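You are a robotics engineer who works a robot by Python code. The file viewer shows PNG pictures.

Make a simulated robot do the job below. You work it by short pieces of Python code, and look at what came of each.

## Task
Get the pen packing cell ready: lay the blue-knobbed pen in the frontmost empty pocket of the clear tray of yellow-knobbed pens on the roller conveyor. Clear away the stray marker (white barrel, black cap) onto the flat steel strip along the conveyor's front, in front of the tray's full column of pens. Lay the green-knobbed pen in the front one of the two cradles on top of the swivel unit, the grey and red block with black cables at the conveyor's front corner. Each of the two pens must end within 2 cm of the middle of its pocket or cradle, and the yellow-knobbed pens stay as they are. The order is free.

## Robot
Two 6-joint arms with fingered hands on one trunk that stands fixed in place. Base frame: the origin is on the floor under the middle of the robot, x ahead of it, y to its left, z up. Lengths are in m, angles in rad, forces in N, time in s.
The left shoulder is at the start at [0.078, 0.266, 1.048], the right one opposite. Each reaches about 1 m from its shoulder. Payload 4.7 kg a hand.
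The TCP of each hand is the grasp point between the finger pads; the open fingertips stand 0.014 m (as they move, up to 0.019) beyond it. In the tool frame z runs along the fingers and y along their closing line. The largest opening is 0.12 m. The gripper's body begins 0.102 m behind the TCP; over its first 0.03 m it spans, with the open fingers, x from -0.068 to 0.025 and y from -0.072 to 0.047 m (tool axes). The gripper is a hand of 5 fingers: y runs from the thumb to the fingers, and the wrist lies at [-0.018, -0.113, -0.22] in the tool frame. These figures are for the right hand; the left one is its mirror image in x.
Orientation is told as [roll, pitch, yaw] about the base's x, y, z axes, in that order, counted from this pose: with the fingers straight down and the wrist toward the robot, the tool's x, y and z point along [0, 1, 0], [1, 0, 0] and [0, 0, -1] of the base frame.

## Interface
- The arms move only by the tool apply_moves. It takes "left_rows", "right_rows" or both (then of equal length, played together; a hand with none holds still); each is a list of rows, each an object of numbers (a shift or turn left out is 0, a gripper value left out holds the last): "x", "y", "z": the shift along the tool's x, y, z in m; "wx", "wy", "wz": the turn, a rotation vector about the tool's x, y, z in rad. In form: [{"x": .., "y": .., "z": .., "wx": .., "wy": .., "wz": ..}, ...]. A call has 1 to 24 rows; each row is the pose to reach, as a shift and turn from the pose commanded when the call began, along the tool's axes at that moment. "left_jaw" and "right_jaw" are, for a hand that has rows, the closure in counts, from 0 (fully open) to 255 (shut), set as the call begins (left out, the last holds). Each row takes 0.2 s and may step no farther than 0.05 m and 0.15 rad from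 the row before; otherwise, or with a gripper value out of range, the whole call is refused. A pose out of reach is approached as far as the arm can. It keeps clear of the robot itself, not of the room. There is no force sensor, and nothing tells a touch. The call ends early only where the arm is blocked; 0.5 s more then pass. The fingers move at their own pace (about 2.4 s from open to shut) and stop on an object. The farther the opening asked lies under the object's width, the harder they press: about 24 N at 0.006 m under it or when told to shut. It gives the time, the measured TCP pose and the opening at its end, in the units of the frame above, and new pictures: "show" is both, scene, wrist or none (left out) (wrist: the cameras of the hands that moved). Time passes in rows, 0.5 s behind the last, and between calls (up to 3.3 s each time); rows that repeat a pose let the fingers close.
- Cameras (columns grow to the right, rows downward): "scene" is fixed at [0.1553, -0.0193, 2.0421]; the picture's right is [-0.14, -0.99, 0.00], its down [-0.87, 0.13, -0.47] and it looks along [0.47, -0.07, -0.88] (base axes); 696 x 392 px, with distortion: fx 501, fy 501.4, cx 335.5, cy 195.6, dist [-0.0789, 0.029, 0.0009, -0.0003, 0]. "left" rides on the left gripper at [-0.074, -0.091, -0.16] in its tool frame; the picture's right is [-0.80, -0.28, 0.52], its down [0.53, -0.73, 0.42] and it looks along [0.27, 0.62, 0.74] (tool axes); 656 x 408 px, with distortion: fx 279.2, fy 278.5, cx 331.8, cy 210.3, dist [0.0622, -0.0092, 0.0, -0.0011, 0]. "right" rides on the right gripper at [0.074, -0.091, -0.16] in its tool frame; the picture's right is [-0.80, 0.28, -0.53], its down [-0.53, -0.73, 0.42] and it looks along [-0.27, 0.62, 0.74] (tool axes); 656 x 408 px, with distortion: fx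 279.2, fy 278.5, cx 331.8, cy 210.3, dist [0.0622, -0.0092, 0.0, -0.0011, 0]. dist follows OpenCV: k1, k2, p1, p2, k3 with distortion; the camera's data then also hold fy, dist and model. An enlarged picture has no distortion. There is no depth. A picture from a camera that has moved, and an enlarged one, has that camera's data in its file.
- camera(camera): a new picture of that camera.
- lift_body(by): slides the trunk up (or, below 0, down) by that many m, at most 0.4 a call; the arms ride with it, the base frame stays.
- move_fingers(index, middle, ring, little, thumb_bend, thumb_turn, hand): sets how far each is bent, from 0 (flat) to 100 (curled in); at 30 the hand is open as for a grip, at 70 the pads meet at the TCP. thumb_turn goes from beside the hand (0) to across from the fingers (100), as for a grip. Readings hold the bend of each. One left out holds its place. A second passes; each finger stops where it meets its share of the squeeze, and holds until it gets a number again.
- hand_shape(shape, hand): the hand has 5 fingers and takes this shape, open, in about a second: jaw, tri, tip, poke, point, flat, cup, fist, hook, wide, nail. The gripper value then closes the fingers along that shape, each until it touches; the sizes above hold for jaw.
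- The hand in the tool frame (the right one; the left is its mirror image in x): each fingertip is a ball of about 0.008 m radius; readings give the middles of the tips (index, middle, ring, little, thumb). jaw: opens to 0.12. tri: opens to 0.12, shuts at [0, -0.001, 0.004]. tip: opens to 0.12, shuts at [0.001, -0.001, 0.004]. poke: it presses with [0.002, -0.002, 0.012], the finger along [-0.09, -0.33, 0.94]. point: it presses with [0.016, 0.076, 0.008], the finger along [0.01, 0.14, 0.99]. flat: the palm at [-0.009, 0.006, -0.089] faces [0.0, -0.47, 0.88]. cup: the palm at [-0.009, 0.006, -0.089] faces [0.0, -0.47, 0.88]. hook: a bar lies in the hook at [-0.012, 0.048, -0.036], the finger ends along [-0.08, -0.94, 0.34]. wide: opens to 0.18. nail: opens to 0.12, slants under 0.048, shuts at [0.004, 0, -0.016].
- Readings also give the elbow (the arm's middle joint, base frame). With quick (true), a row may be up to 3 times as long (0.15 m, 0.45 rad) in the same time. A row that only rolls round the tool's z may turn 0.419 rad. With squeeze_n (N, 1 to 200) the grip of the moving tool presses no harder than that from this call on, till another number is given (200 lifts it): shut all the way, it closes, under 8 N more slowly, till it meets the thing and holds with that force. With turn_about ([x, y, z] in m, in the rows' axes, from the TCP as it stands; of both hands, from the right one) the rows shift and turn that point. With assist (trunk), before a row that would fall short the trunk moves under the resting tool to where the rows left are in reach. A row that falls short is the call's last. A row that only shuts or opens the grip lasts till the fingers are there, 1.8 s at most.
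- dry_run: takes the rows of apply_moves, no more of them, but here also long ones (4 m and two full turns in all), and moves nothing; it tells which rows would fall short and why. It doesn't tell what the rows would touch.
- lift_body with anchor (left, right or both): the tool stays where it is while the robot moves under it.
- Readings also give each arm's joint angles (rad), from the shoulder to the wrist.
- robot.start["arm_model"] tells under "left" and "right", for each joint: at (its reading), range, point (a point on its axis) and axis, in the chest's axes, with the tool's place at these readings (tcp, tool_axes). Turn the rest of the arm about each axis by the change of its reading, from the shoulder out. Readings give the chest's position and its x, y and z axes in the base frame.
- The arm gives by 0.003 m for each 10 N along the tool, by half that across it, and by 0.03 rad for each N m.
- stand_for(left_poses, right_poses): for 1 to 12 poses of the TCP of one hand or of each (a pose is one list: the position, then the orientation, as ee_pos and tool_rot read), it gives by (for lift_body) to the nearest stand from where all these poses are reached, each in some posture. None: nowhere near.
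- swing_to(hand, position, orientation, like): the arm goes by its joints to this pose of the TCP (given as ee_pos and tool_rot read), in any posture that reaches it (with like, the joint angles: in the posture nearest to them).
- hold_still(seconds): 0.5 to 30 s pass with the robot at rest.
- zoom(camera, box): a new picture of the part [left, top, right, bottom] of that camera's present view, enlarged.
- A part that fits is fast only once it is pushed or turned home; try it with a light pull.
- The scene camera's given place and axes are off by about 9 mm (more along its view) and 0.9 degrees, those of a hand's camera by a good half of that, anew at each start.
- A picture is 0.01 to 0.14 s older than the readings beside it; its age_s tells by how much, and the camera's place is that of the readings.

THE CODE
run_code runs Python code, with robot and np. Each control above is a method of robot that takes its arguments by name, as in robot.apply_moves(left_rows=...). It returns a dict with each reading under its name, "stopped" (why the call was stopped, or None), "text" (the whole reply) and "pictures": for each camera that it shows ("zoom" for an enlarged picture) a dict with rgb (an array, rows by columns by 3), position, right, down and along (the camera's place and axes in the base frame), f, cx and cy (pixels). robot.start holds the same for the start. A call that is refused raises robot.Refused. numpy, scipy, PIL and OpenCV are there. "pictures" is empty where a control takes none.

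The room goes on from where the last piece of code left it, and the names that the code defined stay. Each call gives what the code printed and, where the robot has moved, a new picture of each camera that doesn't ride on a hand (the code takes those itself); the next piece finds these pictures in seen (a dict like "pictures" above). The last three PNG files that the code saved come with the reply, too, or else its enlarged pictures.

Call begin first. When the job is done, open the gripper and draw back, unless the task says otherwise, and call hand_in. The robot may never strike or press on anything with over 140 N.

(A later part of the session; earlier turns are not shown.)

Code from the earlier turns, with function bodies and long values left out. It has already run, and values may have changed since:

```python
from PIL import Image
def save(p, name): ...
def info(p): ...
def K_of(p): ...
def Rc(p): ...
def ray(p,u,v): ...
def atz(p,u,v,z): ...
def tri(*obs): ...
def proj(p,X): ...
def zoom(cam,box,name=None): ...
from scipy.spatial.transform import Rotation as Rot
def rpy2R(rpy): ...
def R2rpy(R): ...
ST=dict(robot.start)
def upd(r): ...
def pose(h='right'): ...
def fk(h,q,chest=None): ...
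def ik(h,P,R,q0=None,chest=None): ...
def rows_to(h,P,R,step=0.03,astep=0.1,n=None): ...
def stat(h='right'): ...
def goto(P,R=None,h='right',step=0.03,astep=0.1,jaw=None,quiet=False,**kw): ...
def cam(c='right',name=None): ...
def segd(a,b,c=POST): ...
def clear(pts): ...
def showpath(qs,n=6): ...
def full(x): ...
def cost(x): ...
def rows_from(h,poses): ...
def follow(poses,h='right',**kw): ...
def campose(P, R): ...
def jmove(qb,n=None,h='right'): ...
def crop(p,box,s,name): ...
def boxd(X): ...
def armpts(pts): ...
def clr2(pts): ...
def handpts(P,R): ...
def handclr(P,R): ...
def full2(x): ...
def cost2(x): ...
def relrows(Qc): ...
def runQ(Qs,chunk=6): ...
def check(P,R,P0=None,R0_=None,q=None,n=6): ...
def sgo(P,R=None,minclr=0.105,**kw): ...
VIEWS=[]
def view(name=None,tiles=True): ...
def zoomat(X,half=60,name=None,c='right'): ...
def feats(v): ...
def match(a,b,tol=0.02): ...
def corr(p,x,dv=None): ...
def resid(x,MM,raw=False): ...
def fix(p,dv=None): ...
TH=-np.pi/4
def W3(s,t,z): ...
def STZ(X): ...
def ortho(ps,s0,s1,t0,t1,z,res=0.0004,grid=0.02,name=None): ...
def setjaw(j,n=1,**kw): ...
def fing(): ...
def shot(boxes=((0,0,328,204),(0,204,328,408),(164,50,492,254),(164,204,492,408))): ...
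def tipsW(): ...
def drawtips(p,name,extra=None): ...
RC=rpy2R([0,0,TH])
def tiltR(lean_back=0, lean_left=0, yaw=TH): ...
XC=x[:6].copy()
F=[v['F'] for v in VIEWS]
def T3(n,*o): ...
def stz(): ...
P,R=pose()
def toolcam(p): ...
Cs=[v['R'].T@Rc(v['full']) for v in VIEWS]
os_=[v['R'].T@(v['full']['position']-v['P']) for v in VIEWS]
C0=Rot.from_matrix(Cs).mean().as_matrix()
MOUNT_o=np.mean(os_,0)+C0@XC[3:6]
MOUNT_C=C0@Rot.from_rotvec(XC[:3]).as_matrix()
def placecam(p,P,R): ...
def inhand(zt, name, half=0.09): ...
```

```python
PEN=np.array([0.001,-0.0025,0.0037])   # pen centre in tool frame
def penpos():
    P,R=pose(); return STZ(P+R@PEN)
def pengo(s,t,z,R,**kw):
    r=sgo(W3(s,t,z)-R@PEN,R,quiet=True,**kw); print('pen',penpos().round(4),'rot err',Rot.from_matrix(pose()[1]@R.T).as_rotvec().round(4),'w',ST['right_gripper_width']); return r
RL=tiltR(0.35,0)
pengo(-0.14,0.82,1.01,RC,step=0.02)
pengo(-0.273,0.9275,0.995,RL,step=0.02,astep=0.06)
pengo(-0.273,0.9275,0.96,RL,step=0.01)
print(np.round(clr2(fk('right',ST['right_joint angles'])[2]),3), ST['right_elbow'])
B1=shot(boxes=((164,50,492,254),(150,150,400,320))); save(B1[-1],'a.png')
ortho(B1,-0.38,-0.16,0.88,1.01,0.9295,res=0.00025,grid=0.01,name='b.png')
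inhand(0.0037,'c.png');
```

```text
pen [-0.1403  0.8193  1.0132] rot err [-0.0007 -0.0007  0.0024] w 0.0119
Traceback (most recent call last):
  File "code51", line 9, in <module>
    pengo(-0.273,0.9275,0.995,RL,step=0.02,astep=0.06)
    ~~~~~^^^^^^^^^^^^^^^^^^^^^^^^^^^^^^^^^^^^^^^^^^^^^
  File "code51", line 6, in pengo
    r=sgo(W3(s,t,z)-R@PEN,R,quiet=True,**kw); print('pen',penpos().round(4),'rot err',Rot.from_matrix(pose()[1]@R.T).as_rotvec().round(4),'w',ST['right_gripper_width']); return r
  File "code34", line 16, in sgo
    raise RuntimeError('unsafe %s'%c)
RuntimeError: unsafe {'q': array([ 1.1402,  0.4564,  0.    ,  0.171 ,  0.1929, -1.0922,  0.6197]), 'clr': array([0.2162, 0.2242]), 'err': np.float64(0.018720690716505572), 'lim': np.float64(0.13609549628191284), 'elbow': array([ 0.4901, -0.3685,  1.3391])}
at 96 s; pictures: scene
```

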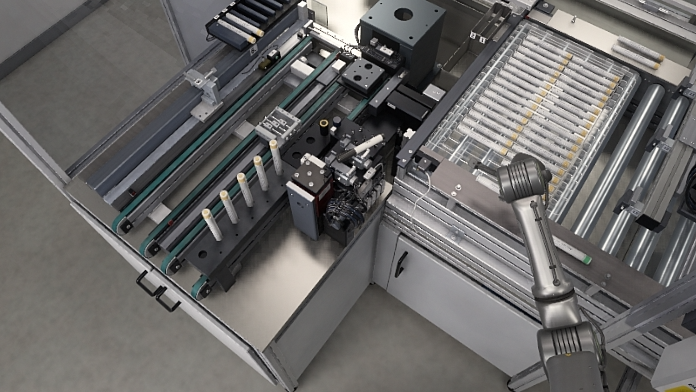

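```python
for lean in [0,0.2,0.28,0.35]:
  for cz in [1.446,1.35,1.28,1.2]:
    o=[]
    for z in [0.935,1.0]:
        R=tiltR(lean,0); q,e,pts=ik('right',W3(-0.273,0.9275,z)-R@PEN,R,chest=[0.005,0,cz]); o.append((round(e,3),q[[3,5]].round(2).tolist(),STZ(pts[3]).round(2).tolist(),np.round(clr2(pts),2).tolist()))
    print(lean,cz,o)
```

```text
0 1.446 [(np.float64(0.0), [0.57, -1.0], [-0.05, 0.56, 1.22], [0.31, 0.33]), (np.float64(0.0), [0.82, -1.21], [-0.04, 0.57, 1.22], [0.29, 0.32])]
0 1.35 [(np.float64(0.0), [0.89, -1.3], [-0.03, 0.58, 1.13], [0.29, 0.32]), (np.float64(0.0), [1.01, -1.44], [-0.03, 0.59, 1.15], [0.28, 0.31])]
0 1.28 [(np.float64(0.0), [1.01, -1.45], [-0.03, 0.59, 1.08], [0.28, 0.31]), (np.float64(0.0), [1.08, -1.57], [-0.04, 0.6, 1.1], [0.28, 0.31])]
0 1.2 [(np.float64(0.0), [1.08, -1.6], [-0.04, 0.61, 1.03], [0.28, 0.31]), (np.float64(0.0), [1.1, -1.69], [-0.05, 0.62, 1.07], [0.28, 0.31])]
0.2 1.446 [(np.float64(0.012), [0.17, -0.91], [-0.09, 0.59, 1.3], [0.33, 0.35]), (np.float64(0.0), [0.45, -1.17], [-0.07, 0.6, 1.29], [0.31, 0.34])]
0.2 1.35 [(np.float64(0.0), [0.58, -1.28], [-0.06, 0.6, 1.19], [0.3, 0.32]), (np.float64(0.0), [0.73, -1.45], [-0.05, 0.61, 1.2], [0.29, 0.32])]
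0.2 1.28 [(np.float64(0.0), [0.74, -1.46], [-0.05, 0.61, 1.13], [0.29, 0.32]), (np.float64(0.0), [0.81, -1.58], [-0.05, 0.62, 1.16], [0.29, 0.31])]
0.2 1.2 [(np.float64(0.0), [0.82, -1.61], [-0.05, 0.62, 1.08], [0.29, 0.31]), (np.float64(0.0), [0.83, -1.7], [-0.06, 0.63, 1.12], [0.29, 0.31])]
0.28 1.446 [(np.float64(0.023), [0.17, -0.95], [-0.08, 0.6, 1.3], [0.32, 0.35]), (np.float64(0.006), [0.17, -1.06], [-0.09, 0.61, 1.34], [0.32, 0.35])]
0.28 1.35 [(np.float64(0.0), [0.25, -1.16], [-0.09, 0.61, 1.25], [0.32, 0.33]), (np.float64(0.0), [0.55, -1.41], [-0.06, 0.62, 1.23], [0.3, 0.32])]
0.28 1.28 [(np.float64(0.0), [0.56, -1.43], [-0.06, 0.62, 1.16], [0.3, 0.32]), (np.float64(0.0), [0.65, -1.56], [-0.06, 0.62, 1.18], [0.29, 0.32])]
0.28 1.2 [(np.float64(0.0), [0.66, -1.59], [-0.06, 0.63, 1.11], [0.29, 0.32]), (np.float64(0.0), [0.67, -1.67], [-0.07, 0.63, 1.15], [0.29, 0.32])]
0.35 1.446 [(np.float64(0.034), [0.17, -0.99], [-0.08, 0.6, 1.31], [0.32, 0.34]), (np.float64(0.017), [0.17, -1.1], [-0.09, 0.61, 1.34], [0.32, 0.35])]
0.35 1.35 [(np.float64(0.011), [0.17, -1.15], [-0.09, 0.61, 1.26], [0.32, 0.34]), (np.float64(0.0), [0.17, -1.26], [-0.09, 0.62, 1.3], [0.32, 0.34])]
0.35 1.28 [(np.float64(0.0), [0.22, -1.29], [-0.09, 0.62, 1.22], [0.31, 0.33]), (np.float64(0.0), [0.45, -1.5], [-0.08, 0.63, 1.22], [0.3, 0.32])]
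0.35 1.2 [(np.float64(0.0), [0.47, -1.53], [-0.08, 0.63, 1.15], [0.3, 0.32]), (np.float64(0.0), [0.47, -1.62], [-0.08, 0.63, 1.18], [0.3, 0.33])]
at 96 s; pictures: none, as the robot has not moved
```

```python
pengo(-0.273,0.90,1.01,RC,step=0.02)
P,R=pose()
for cz in [1.4,1.3,1.22]:
    q,e,pts=ik('right',P,R,chest=[0.005,0,cz]); print(cz,round(e,4),q.round(2),STZ(pts[3]).round(2),np.round(clr2(pts),2))
upd(robot.lift_body(by=-0.225,anchor='right')); stat(); stat('left'); print(penpos())
```

```text
pen [-0.274   0.9008  1.0093] rot err [-0.0035 -0.0021  0.0004] w 0.0113
1.4 0.0 [ 0.81  0.39  0.    1.08 -0.09 -1.43  0.79] [-0.03  0.57  1.16] [0.29 0.31]
1.3 0.0 [ 0.89  0.45  0.    1.19 -0.04 -1.63  0.75] [-0.03  0.59  1.1 ] [0.28 0.31]
1.22 0.0 [ 0.99  0.49  0.    1.22 -0.01 -1.76  0.71] [-0.04  0.61  1.06] [0.28 0.31]
t 101.9 pos [ 0.8318 -0.4443  1.012 ] rot [ 0.002 -0.005 -0.782] w 0.0113 elbow [ 0.454 -0.405  1.061] q [ 0.99  0.5   0.    1.23 -0.   -1.75  0.72] chest [0.005 0.001 1.222] stopped None
t 101.9 pos [0.4424 0.4063 1.3053] rot [0.002 0.001 0.001] w 0.1195 elbow [0.031 0.569 1.523] q [ 0.4   2.36  0.    2.17  2.07 -0.96  0.66] chest [0.005 0.001 1.222] stopped None
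[-0.275   0.8999  1.0083]
at 102 s; pictures: scene
```

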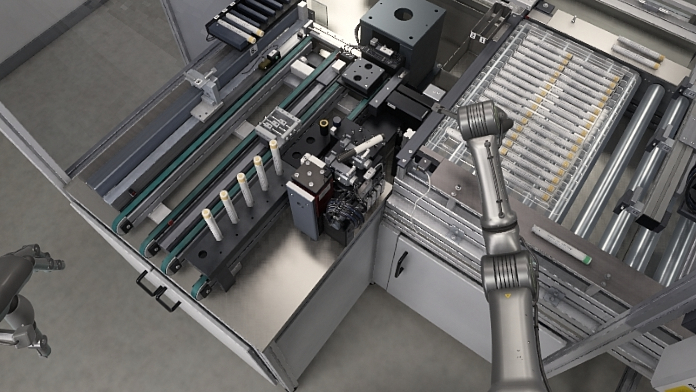

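```python
RL=tiltR(0.33,0)
pengo(-0.273,0.9275,0.99,RL,step=0.02,astep=0.05)
pengo(-0.273,0.9275,0.96,RL,step=0.01)
stat()
B1=shot(boxes=((164,50,492,254),(150,150,400,320))); save(B1[-1],'a.png')
ortho(B1,-0.38,-0.16,0.88,1.01,0.9295,res=0.00025,grid=0.01,name='b.png')
inhand(0.0037,'c.png');
```

```text
pen [-0.2714  0.9281  0.9902] rot err [0.0048 0.0008 0.0034] w 0.0114
pen [-0.2739  0.9271  0.9572] rot err [ 0.0062  0.0008 -0.0059] w 0.0114
t 105.8 pos [ 0.851  -0.4651  0.9599] rot [ 0.004  0.335 -0.79 ] w 0.0114 elbow [ 0.49  -0.394  1.156] q [ 1.21  0.55  0.    0.55  0.21 -1.57  0.63] chest [0.005 0.    1.223] stopped None
at 106 s; pictures: scene, a.png, b.png, c.png
```

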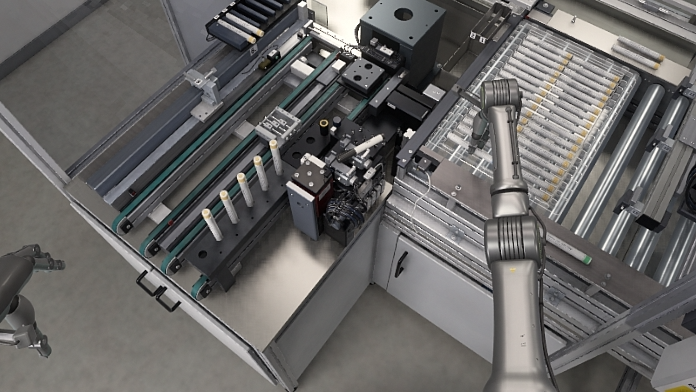

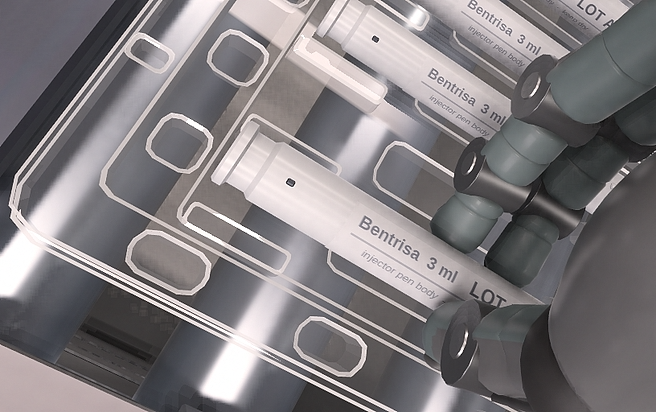

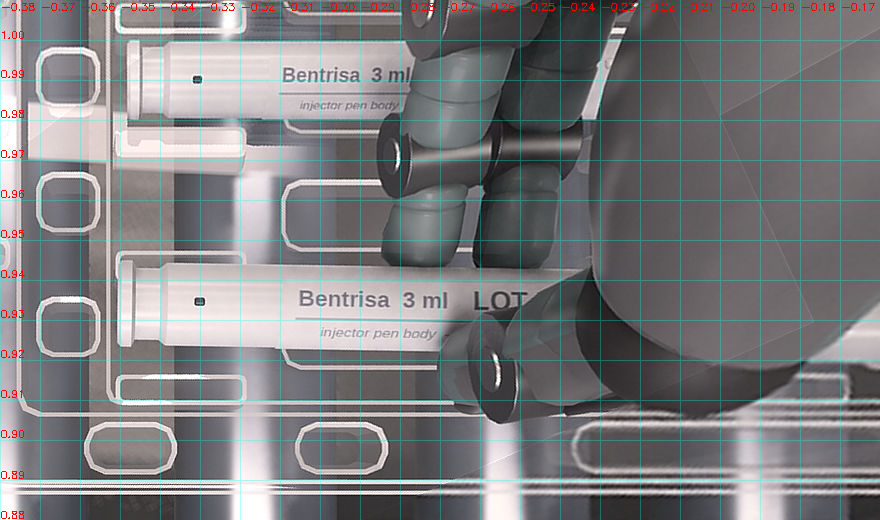

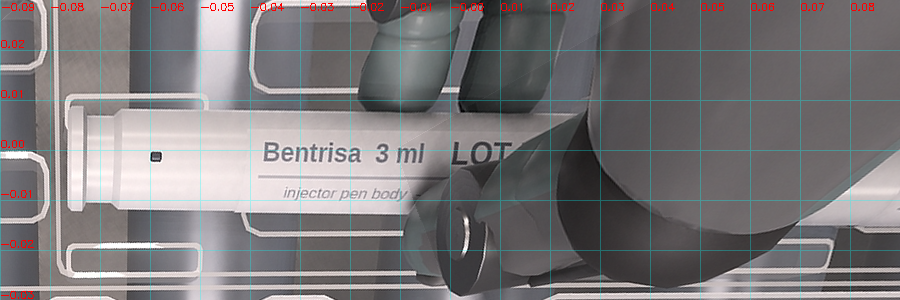

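```python
def nudge(ds=0,dt=0,dz=0,n=None,step=0.003):
    # shift relative to the commanded pose, orientation kept
    P,R=pose(); d=R.T@W3(ds,dt,dz)
    if n is None: n=max(1,int(np.ceil(np.linalg.norm(d)/step)))
    rows=[dict(x=float(d[0]*(i+1)/n),y=float(d[1]*(i+1)/n),z=float(d[2]*(i+1)/n)) for i in range(n)]
    r=upd(robot.apply_moves(right_rows=rows))
    print('pen',penpos().round(4),'rot',ST['right_tool_rot'],'w',ST['right_gripper_width'],r['stopped'],[l for l in r['text'].split('\n') if 'out of reach' in l]); return r
nudge(0.002,0.002,-0.015)
B2=shot(boxes=((164,50,492,254),(150,150,400,320))); save(B2[-1],'a.png')
ortho(B2,-0.38,-0.16,0.88,1.01,0.9295,res=0.00025,grid=0.01,name='b.png')
zoom('scene',[420,110,560,200],'c.png');
```

```text
pen [-0.2717  0.9308  0.9441] rot [0.004, 0.335, -0.79] w 0.0114 None []
at 107 s; pictures: scene, a.png, b.png, c.png
```

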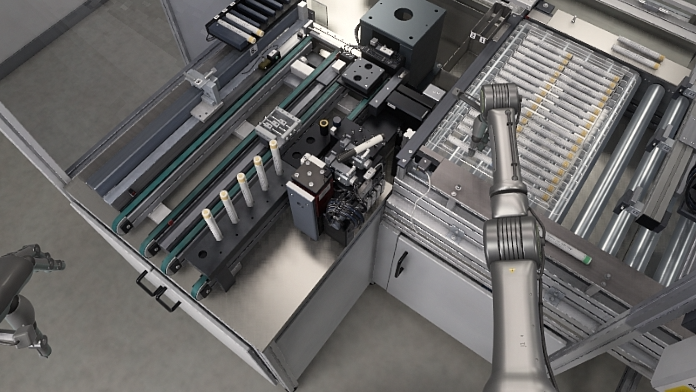

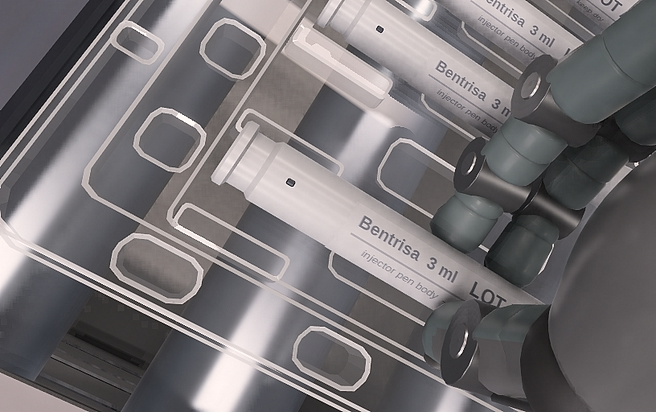

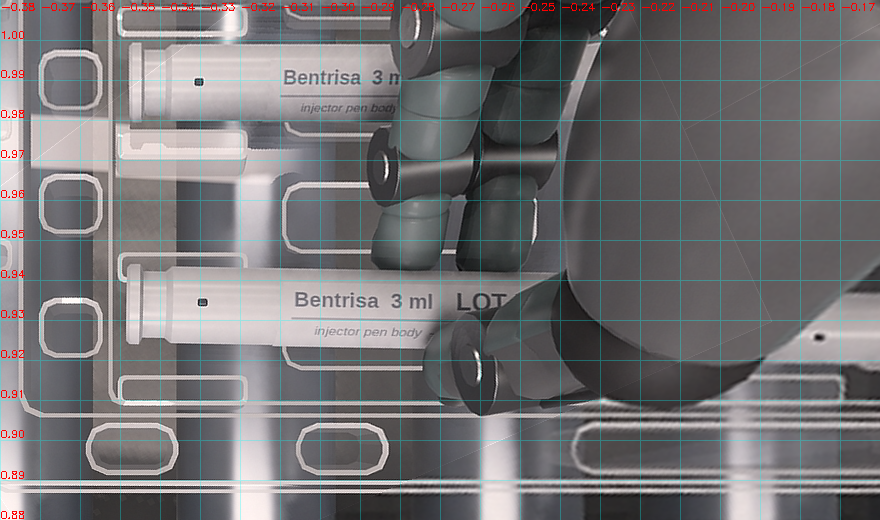

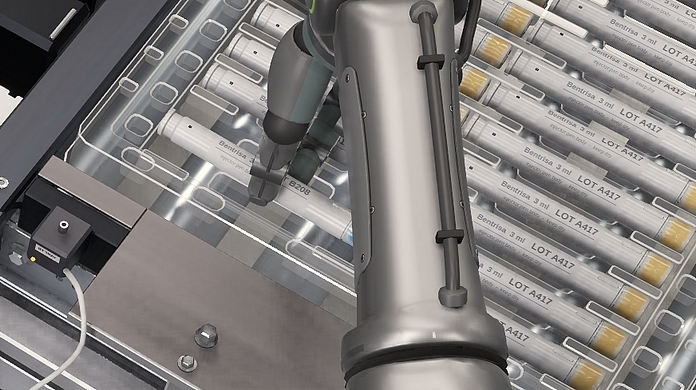

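```python
nudge(0,-0.0015,-0.005,step=0.002); stz()
nudge(0,0,-0.003,step=0.0015); stz()
B3=shot(boxes=((164,50,492,254),(150,150,400,320))); save(B3[-1],'a.png')
ortho(B3,-0.38,-0.16,0.88,1.01,0.9295,res=0.00025,grid=0.01,name='b.png')
inhand(0.0037,'c.png'); fing()
```

```text
pen [-0.2722  0.9269  0.9385] rot [0.004, 0.335, -0.79] w 0.0114 None []
STZ [-0.2712  0.9305  0.9412] rot [0.004, 0.335, -0.79] w 0.0114 tips [[-0.2819, 0.9412, 0.9324], [-0.2616, 0.9411, 0.9312], [-0.2727, 0.9131, 0.9429]]
pen [-0.2729  0.9283  0.9361] rot [0.004, 0.335, -0.79] w 0.0114 None []
STZ [-0.2719  0.9319  0.9388] rot [0.004, 0.335, -0.79] w 0.0114 tips [[-0.2827, 0.9427, 0.93], [-0.2624, 0.9426, 0.9288], [-0.2734, 0.9145, 0.9405]]
tri w 0.0114 bend [66.0, 66.0, 100.0, 100.0, 65.0, 100.0] tips [[0.0108, 0.013, 0.0048], [-0.0095, 0.0134, 0.0059], [-0.0296, -0.0055, -0.0783], [-0.0439, -0.0068, -0.0842], [0.0014, -0.017, 0.0041]]
at 109 s; pictures: scene, a.png, b.png, c.png
```

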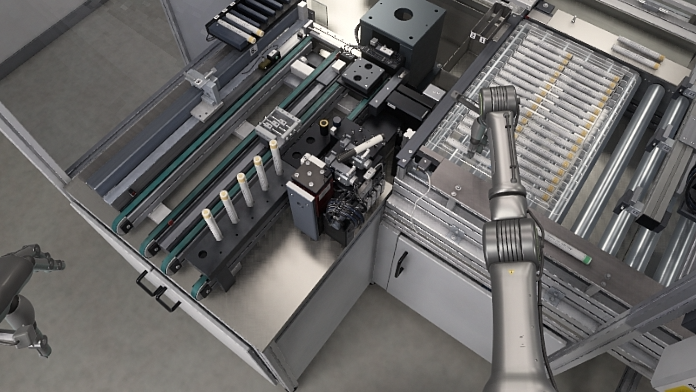

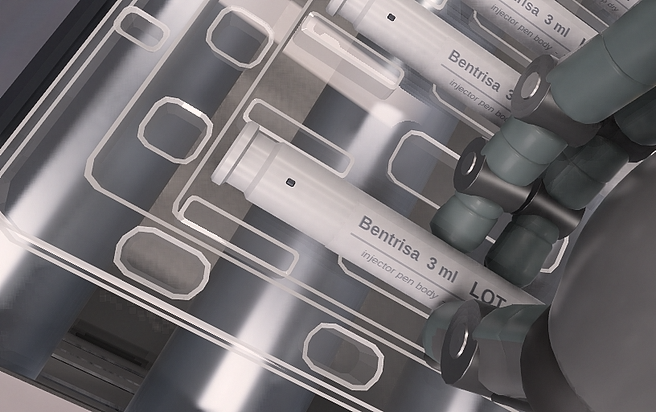

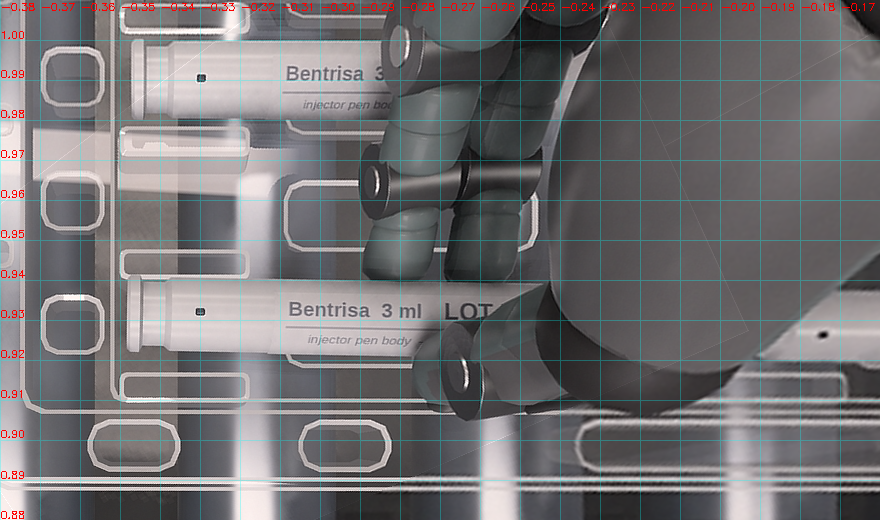

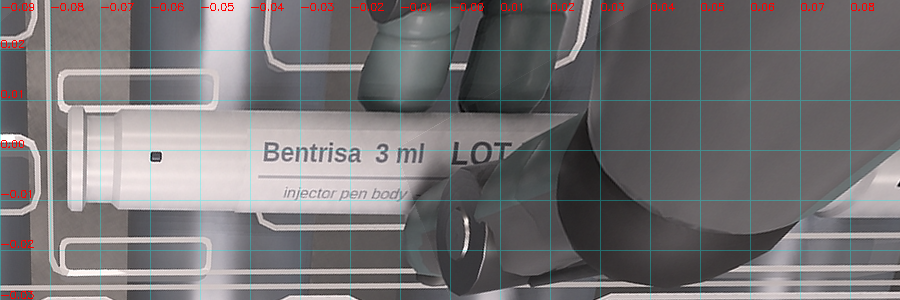

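```python
nudge(0,0,-0.002,step=0.001); stz()
upd(robot.move_fingers(index=62,middle=62,thumb_bend=65,hand='right')); fing(); stz()
upd(robot.move_fingers(index=58,middle=58,hand='right')); fing(); stz()
B3=shot(boxes=((164,50,492,254),(150,150,400,320))); save(B3[-1],'a.png')
ortho(B3,-0.38,-0.16,0.88,1.01,0.9295,res=0.00025,grid=0.01,name='b.png');
```

```text
pen [-0.2718  0.9266  0.9343] rot [0.004, 0.335, -0.79] w 0.0113 None []
STZ [-0.2708  0.9302  0.937 ] rot [0.004, 0.335, -0.79] w 0.0113 tips [[-0.2815, 0.941, 0.9282], [-0.2612, 0.9409, 0.927], [-0.2722, 0.9128, 0.9387]]
fingers w 0.0236 bend [62.0, 62.0, 100.0, 100.0, 63.0, 100.0] tips [[0.011, 0.0192, 0.0048], [-0.0093, 0.0195, 0.0061], [-0.0296, -0.0055, -0.0783], [-0.0435, -0.0069, -0.0846], [0.0002, -0.0176, 0.0033]]
STZ [-0.2702  0.9323  0.9381] rot [0.004, 0.335, -0.79] w 0.0236 tips [[-0.2811, 0.9489, 0.9273], [-0.2608, 0.9487, 0.9259], [-0.2705, 0.9146, 0.9408]]
fingers w 0.0323 bend [56.0, 59.0, 100.0, 100.0, 63.0, 100.0] tips [[0.0052, 0.03, 0.0053], [-0.0137, 0.0252, 0.0042], [-0.0296, -0.0055, -0.0783], [-0.0435, -0.0069, -0.0846], [-0.0008, -0.0166, 0.0027]]
STZ [-0.2711  0.9294  0.939 ] rot [0.002, 0.327, -0.791] w 0.0323 tips [[-0.2762, 0.9562, 0.9244], [-0.2573, 0.9519, 0.9269], [-0.2704, 0.9128, 0.9418]]
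at 112 s; pictures: scene, a.png, b.png
```

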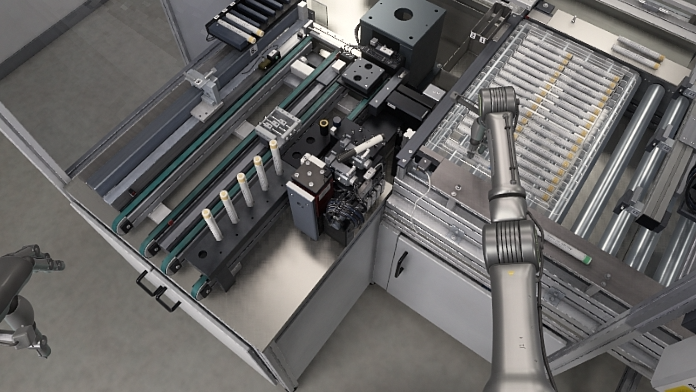

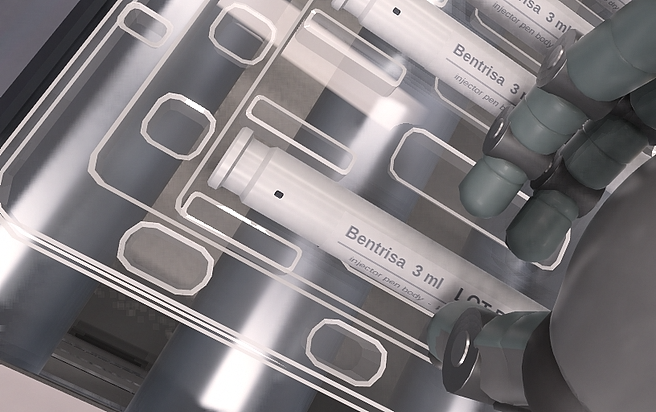

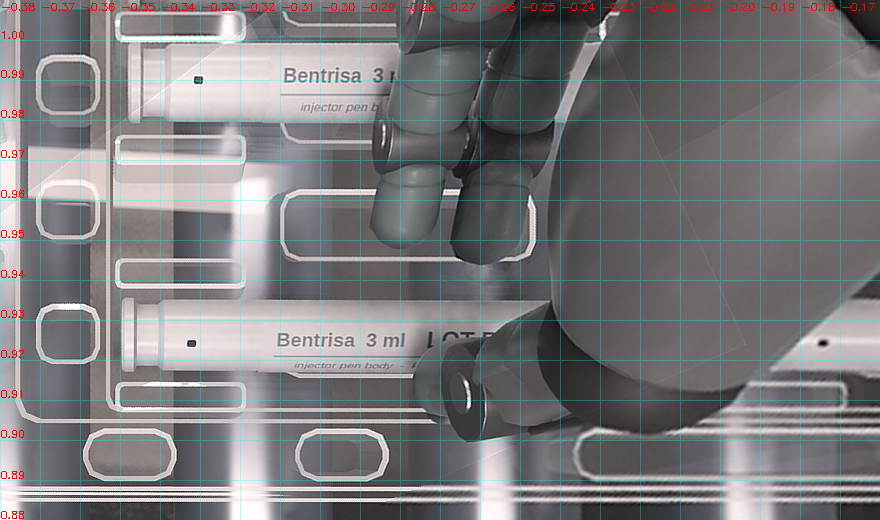

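```python
nudge(0,0.001,0.012,step=0.004)
nudge(0,0.0,0.05,step=0.012)
sgo(W3(-0.25,0.87,1.03),RC,quiet=True,step=0.02,astep=0.06); stat()
B4=shot(); save(B4[0],'a.png')
ortho(B4,-0.38,-0.12,0.87,1.03,0.9295,res=0.00028,grid=0.01,name='b.png');
```

```text
pen [-0.2711  0.9292  0.9463] rot [0.003, 0.332, -0.79] w 0.0305 None []
pen [-0.2714  0.9285  0.9972] rot [0.003, 0.332, -0.79] w 0.0306 None []
t 117.3 pos [ 0.7908 -0.4369  1.0292] rot [-0.003 -0.003 -0.783] w 0.0306 elbow [ 0.443 -0.418  1.046] q [ 0.93  0.51  0.    1.43  0.01 -1.9   0.72] chest [ 0.005 -0.     1.222] stopped None
at 117 s; pictures: scene, a.png, b.png
```

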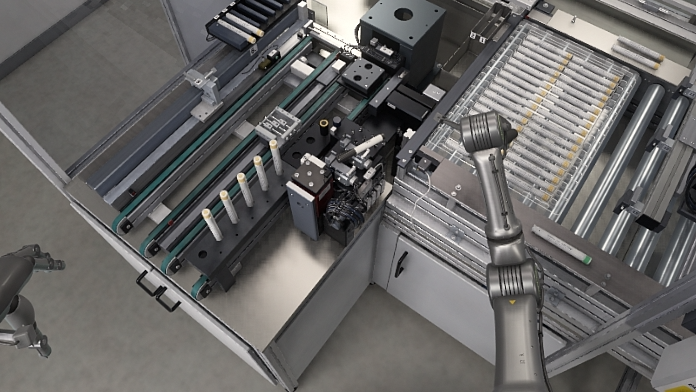

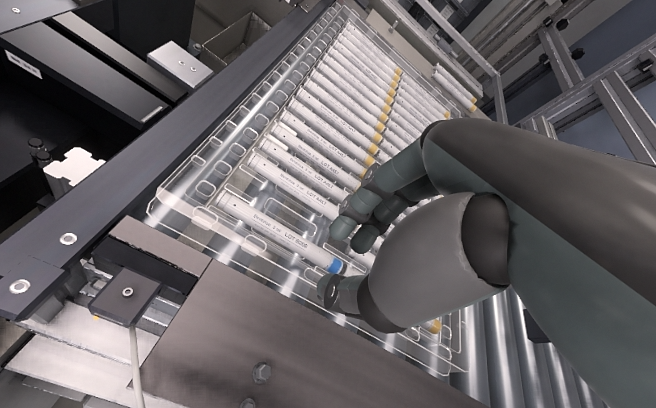

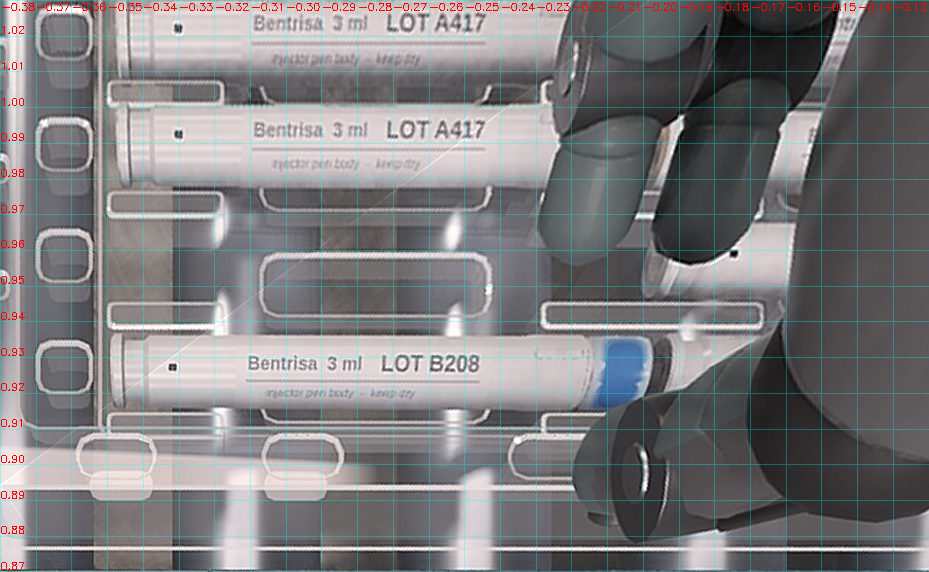

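```python
upd(robot.lift_body(by=0.22,anchor='right')); stat()
upd(robot.hand_shape(shape='tri',hand='right')); setjaw(170,2); fing()
def ov(i,z,name=None,box=(-0.60,-0.40,0.60,0.80),res=0.0003):
    return ortho([F[i]['full']]+VIEWS[i]['FT']+([F[i]['cr']] if 'cr' in F[i] else []),*box,z,res=res,grid=0.01,name=name)
ov(1,1.028,'a.png'); ov(2,1.028,'b.png'); ov(3,1.028,'c.png');
```

```text
t 121.1 pos [ 0.7919 -0.4391  1.0287] rot [-0.003 -0.003 -0.783] w 0.0306 elbow [ 0.381 -0.388  1.162] q [ 0.69  0.38  0.    1.25 -0.1  -1.49  0.8 ] chest [0.006 0.002 1.441] stopped None
tri w 0.0389 bend [57.0, 57.0, 95.0, 96.0, 57.0, 100.0] tips [[0.0101, 0.0278, 0.0051], [-0.0113, 0.0276, 0.0051], [-0.0295, -0.0082, -0.0662], [-0.043, -0.0095, -0.0729], [0.0, -0.0295, 0.0038]]
at 124 s; pictures: scene, a.png, b.png, c.png
```

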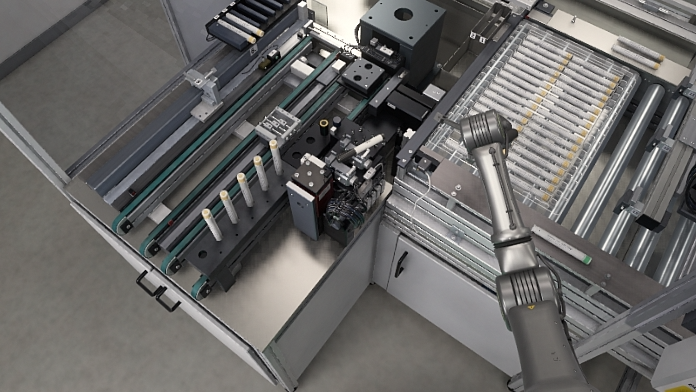

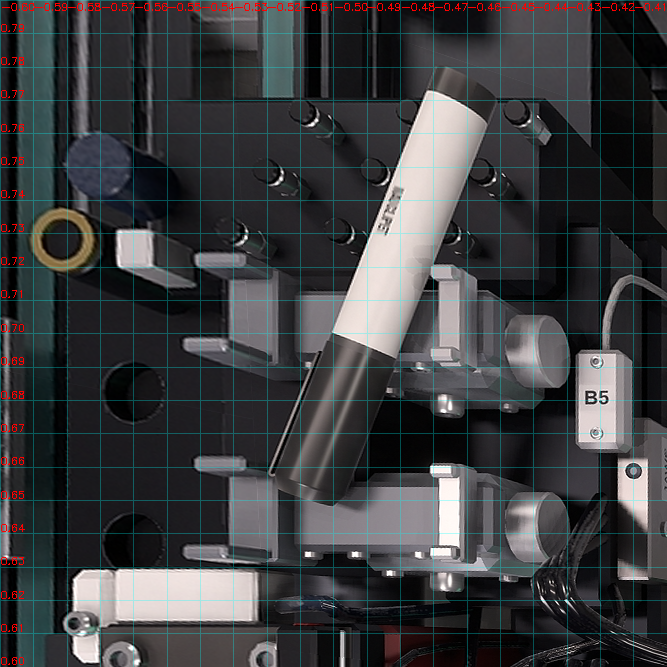

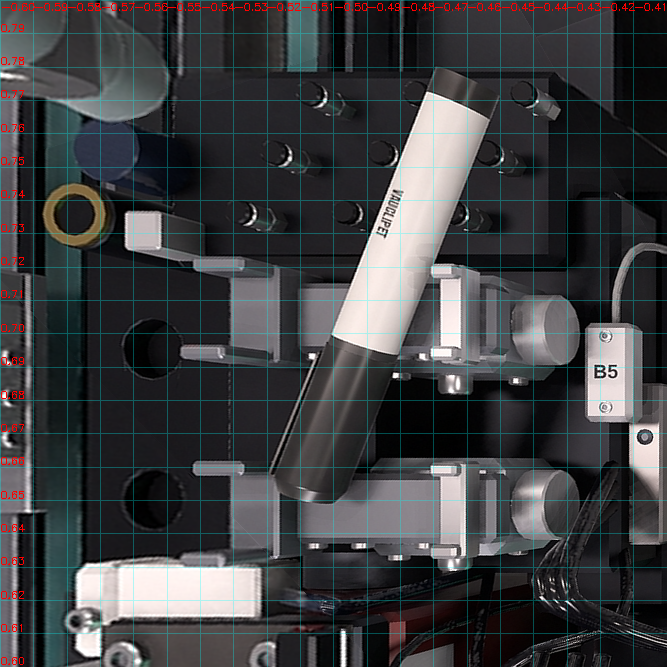

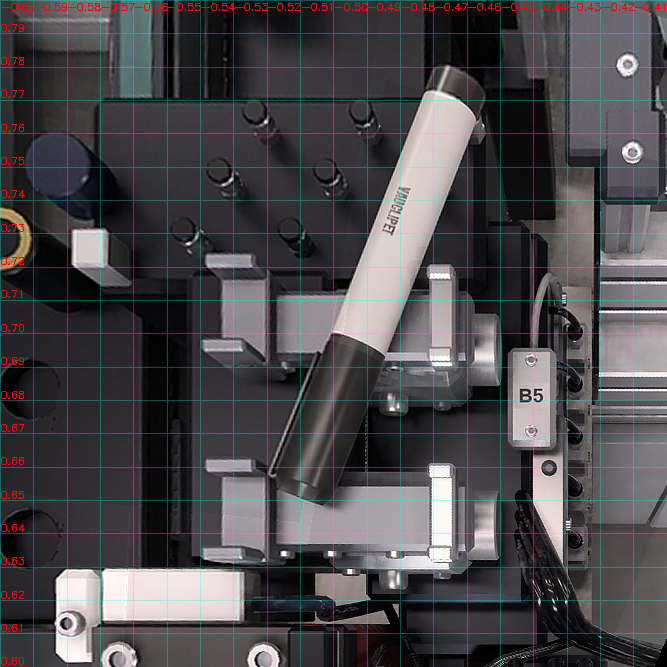

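```python
YM=np.radians(23.6); RM=rpy2R([0,0,YM])
sgo(W3(-0.27,0.86,1.13),RC,quiet=True)
sgo(W3(-0.44,0.76,1.13),rpy2R([0,0,-0.3]),quiet=True); stat()
C1=shot(); 
sgo(W3(-0.477,0.737,1.085),RM,quiet=True); stat()
C2=shot(); save(C2[0],'a.png')
ortho(C1,-0.60,-0.40,0.60,0.80,1.024,res=0.0003,grid=0.01,name='b.png')
ortho(C2,-0.60,-0.40,0.60,0.80,1.024,res=0.0003,grid=0.01,name='c.png')
print(STZ(C1[0]['position']),STZ(C2[0]['position']),[STZ(F[i]['full']['position']) for i in (1,2,3,4)])
```

```text
t 127.3 pos [ 0.8489 -0.2258  1.1312] rot [ 0.001  0.002 -0.3  ] w 0.0389 elbow [ 0.442 -0.276  1.213] q [ 0.92  0.16  0.    1.25 -0.07 -1.55  0.46] chest [0.006 0.001 1.44 ] stopped None
t 129.4 pos [ 0.8596 -0.183   1.0838] rot [0.003 0.002 0.413] w 0.0389 elbow [ 0.446 -0.296  1.22 ] q [ 0.92  0.21  0.    1.06  0.41 -1.32 -0.23] chest [0.006 0.001 1.44 ] stopped None
[-0.4638  0.645   1.2895] [-0.4195  0.6341  1.2414] [array([-0.2851,  0.6055,  1.3287]), array([-0.2726,  0.6615,  1.3171]), array([-0.4227,  0.6124,  1.3172]), array([-0.447 ,  0.651 ,  1.3173])]
at 129 s; pictures: scene, a.png, b.png, c.png
```

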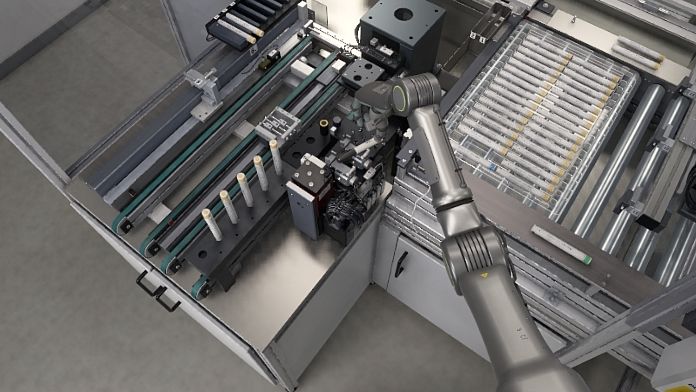

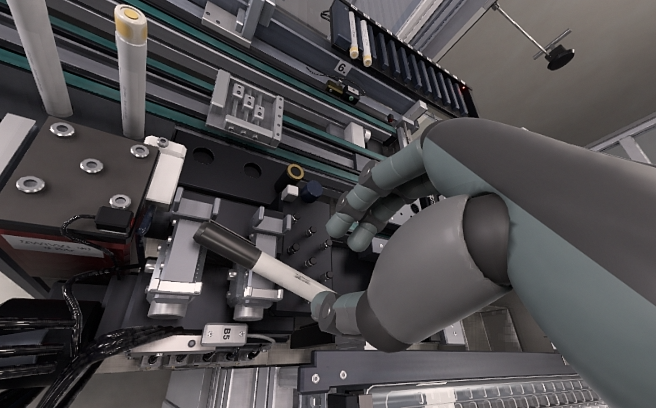

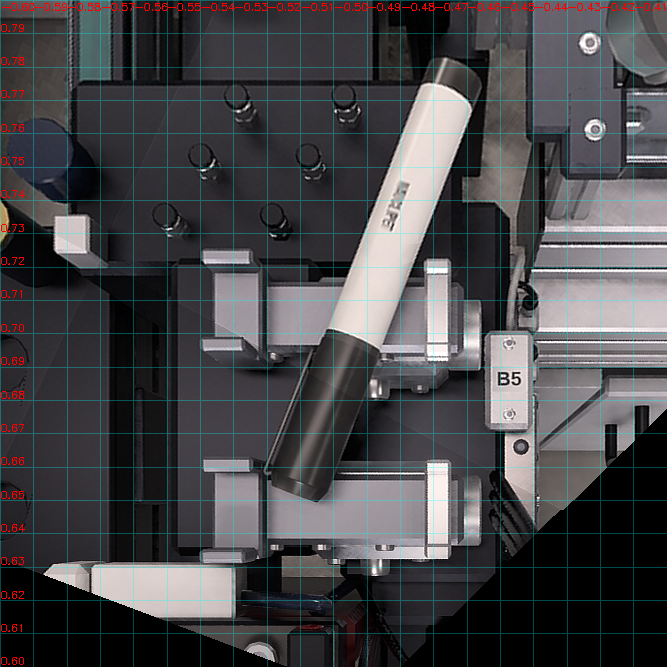

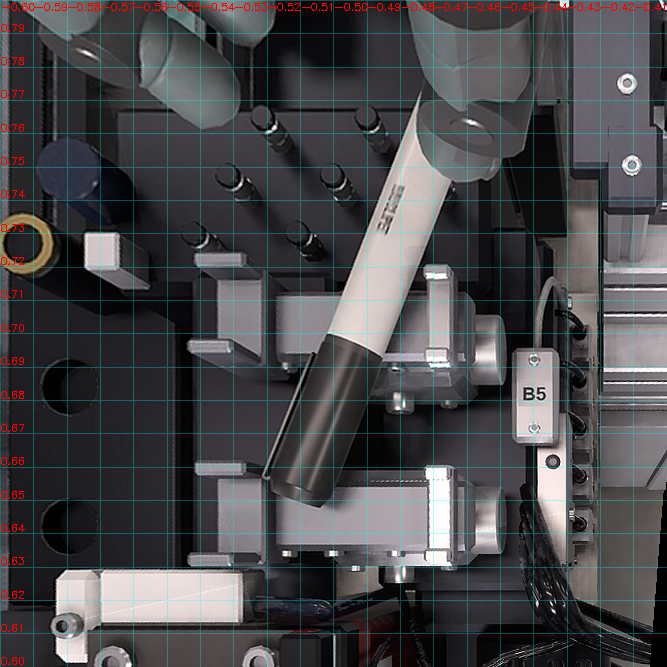

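```python
YM=TH+np.radians(90-20.9); RM=rpy2R([0,0,YM])
G=W3(-0.4772,0.742,0)+RM@np.array([0,0.001,0])
sgo(G+[0,0,1.05],RM,quiet=True,step=0.012); stz()
sgo(G+[0,0,1.0265],RM,quiet=True,step=0.006); stz()
drawtips(fix(zoom('right',[160,150,440,350])),'a.png')
ortho(shot(),-0.56,-0.42,0.64,0.80,1.0225,res=0.00025,grid=0.01,name='b.png');
```

```text
STZ [-0.4757  0.7423  1.0512] rot [-0.001, -0.001, 0.422] w 0.0389 tips [[-0.5058, 0.7432, 1.0461], [-0.4975, 0.7627, 1.0461], [-0.4476, 0.7319, 1.0471]]
STZ [-0.4786  0.7433  1.0255] rot [-0.001, 0.001, 0.422] w 0.0389 tips [[-0.5086, 0.7442, 1.0204], [-0.5003, 0.7637, 1.0204], [-0.4504, 0.7329, 1.0214]]
at 132 s; pictures: scene, a.png, b.png
```

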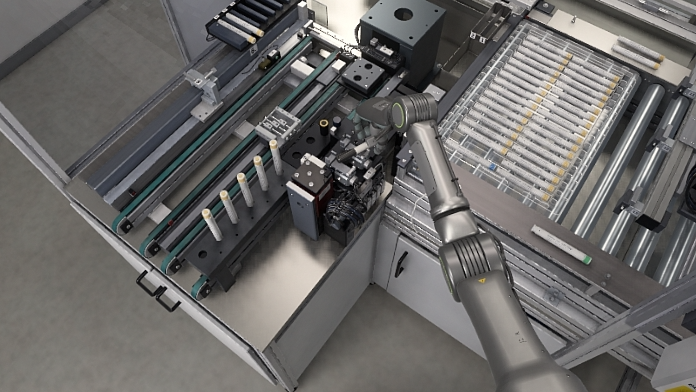

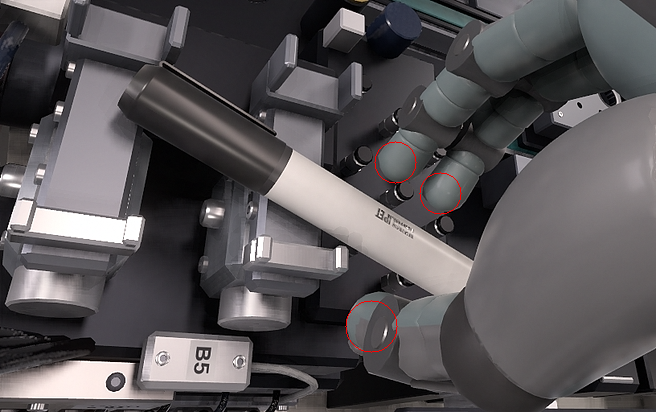

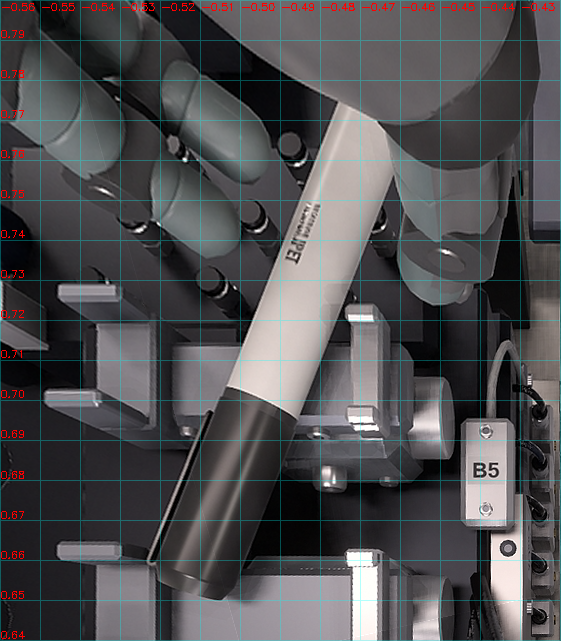

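```python
nudge(-0.001,0,0.001)
setjaw(255,4,squeeze_n=8); fing(); stz()
drawtips(fix(zoom('right',[160,150,440,350])),'a.png')
Pg,Rg=pose()
nudge(0,0,0.04,step=0.006); fing()
drawtips(fix(zoom('right',[160,150,440,350])),'b.png')
def inhand(zt,name,s0=-0.11,s1=0.09):
    ps=[placecam(p,np.zeros(3),RC) for p in [cam('right'),zoom('right',[170,150,400,320]),zoom('right',[330,260,540,400])]]
    return ortho(ps,s0,s1,-0.03,0.03,-zt,res=0.0002,grid=0.01,name=name)
inhand(Pg[2]-1.0225,'c.png');
```

```text
pen [-0.4779  0.7402  1.024 ] rot [-0.001, -0.001, 0.422] w 0.0389 None []
tri w 0.0133 bend [66.0, 66.0, 99.0, 100.0, 65.0, 100.0] tips [[0.0092, 0.0143, 0.0049], [-0.0097, 0.0135, 0.0045], [-0.0296, -0.0084, -0.0739], [-0.0434, -0.009, -0.0803], [0.0001, -0.0159, 0.0026]]
STZ [-0.4797  0.7422  1.028 ] rot [-0.001, -0.001, 0.422] w 0.0133 tips [[-0.4963, 0.7387, 1.0231], [-0.4889, 0.7561, 1.0235], [-0.4649, 0.7364, 1.0254]]
pen [-0.4791  0.7404  1.063 ] rot [-0.001, -0.001, 0.422] w 0.0144 None []
tri w 0.0144 bend [67.0, 66.0, 100.0, 100.0, 65.0, 100.0] tips [[0.0106, 0.0141, 0.0041], [-0.0115, 0.0138, 0.0052], [-0.0301, -0.0064, -0.0764], [-0.0434, -0.0074, -0.0839], [0.0001, -0.0159, 0.0026]]
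at 137 s; pictures: scene, a.png, b.png, c.png
```

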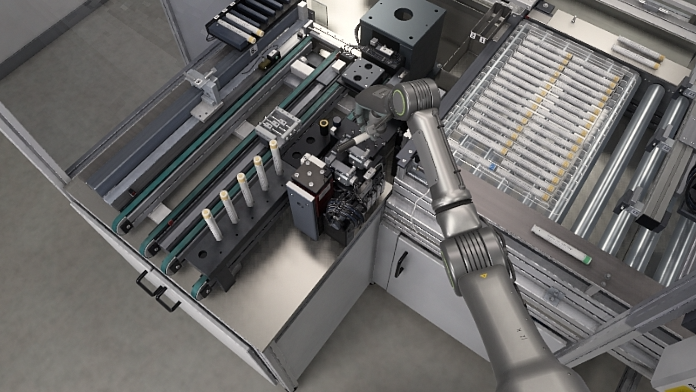

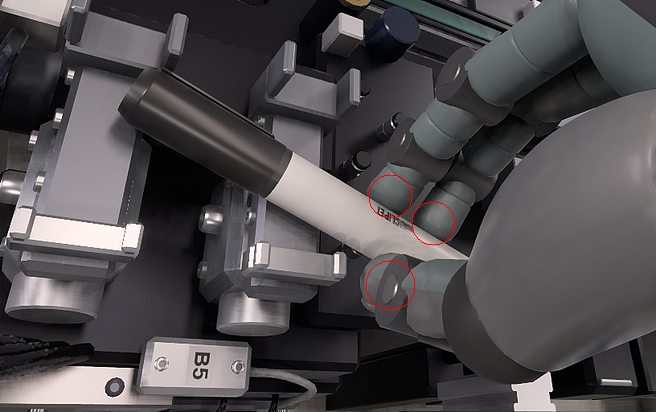

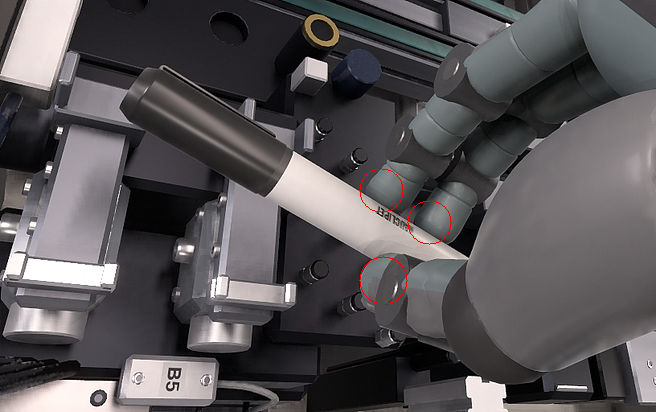

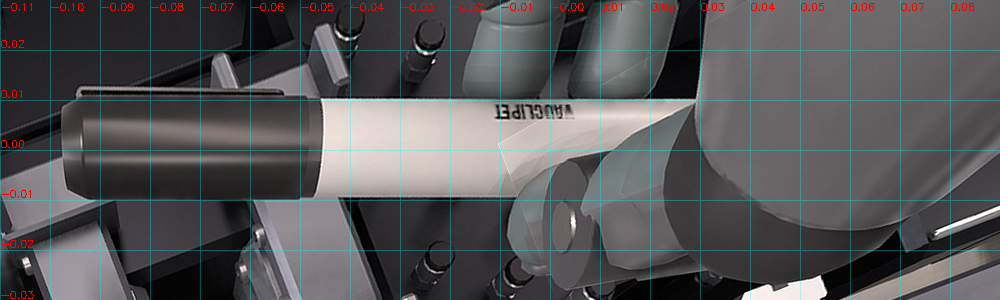

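```python
D1=shot(); D1.append(fix(zoom('right',[130,130,330,300],'a.png')))
sgo(W3(-0.46,0.745,1.12),RM,quiet=True,step=0.02)
sgo(W3(-0.40,0.70,1.13),RC,quiet=True,step=0.02,astep=0.08); stat()
D2=shot(); u,v=proj(D2[0],W3(-0.5,0.647,1.02))[0]; print(u,v); D2.append(fix(zoom('right',[max(0,u-90),min(v-56,296),max(0,u-90)+180,min(v-56,296)+112],'b.png')))
im=[ortho(D,-0.58,-0.42,0.60,0.74,1.022,res=0.00027,grid=0.01) for D in (D1,D2)]
Image.fromarray(np.hstack(im)).save('c.png'); print(STZ(D1[0]['position']),STZ(D2[0]['position']))
```

```text
t 142.0 pos [ 0.7783 -0.2159  1.1301] rot [-0.004  0.004 -0.786] w 0.0136 elbow [ 0.414 -0.224  1.176] q [ 0.85  0.02  0.    1.43 -0.44 -1.84  0.81] chest [0.005 0.002 1.441] stopped None
129.8299251310842 306.6895465423752
[-0.4205  0.6404  1.224 ] [-0.4739  0.611   1.287 ]
at 142 s; pictures: scene, a.png, b.png, c.png
```

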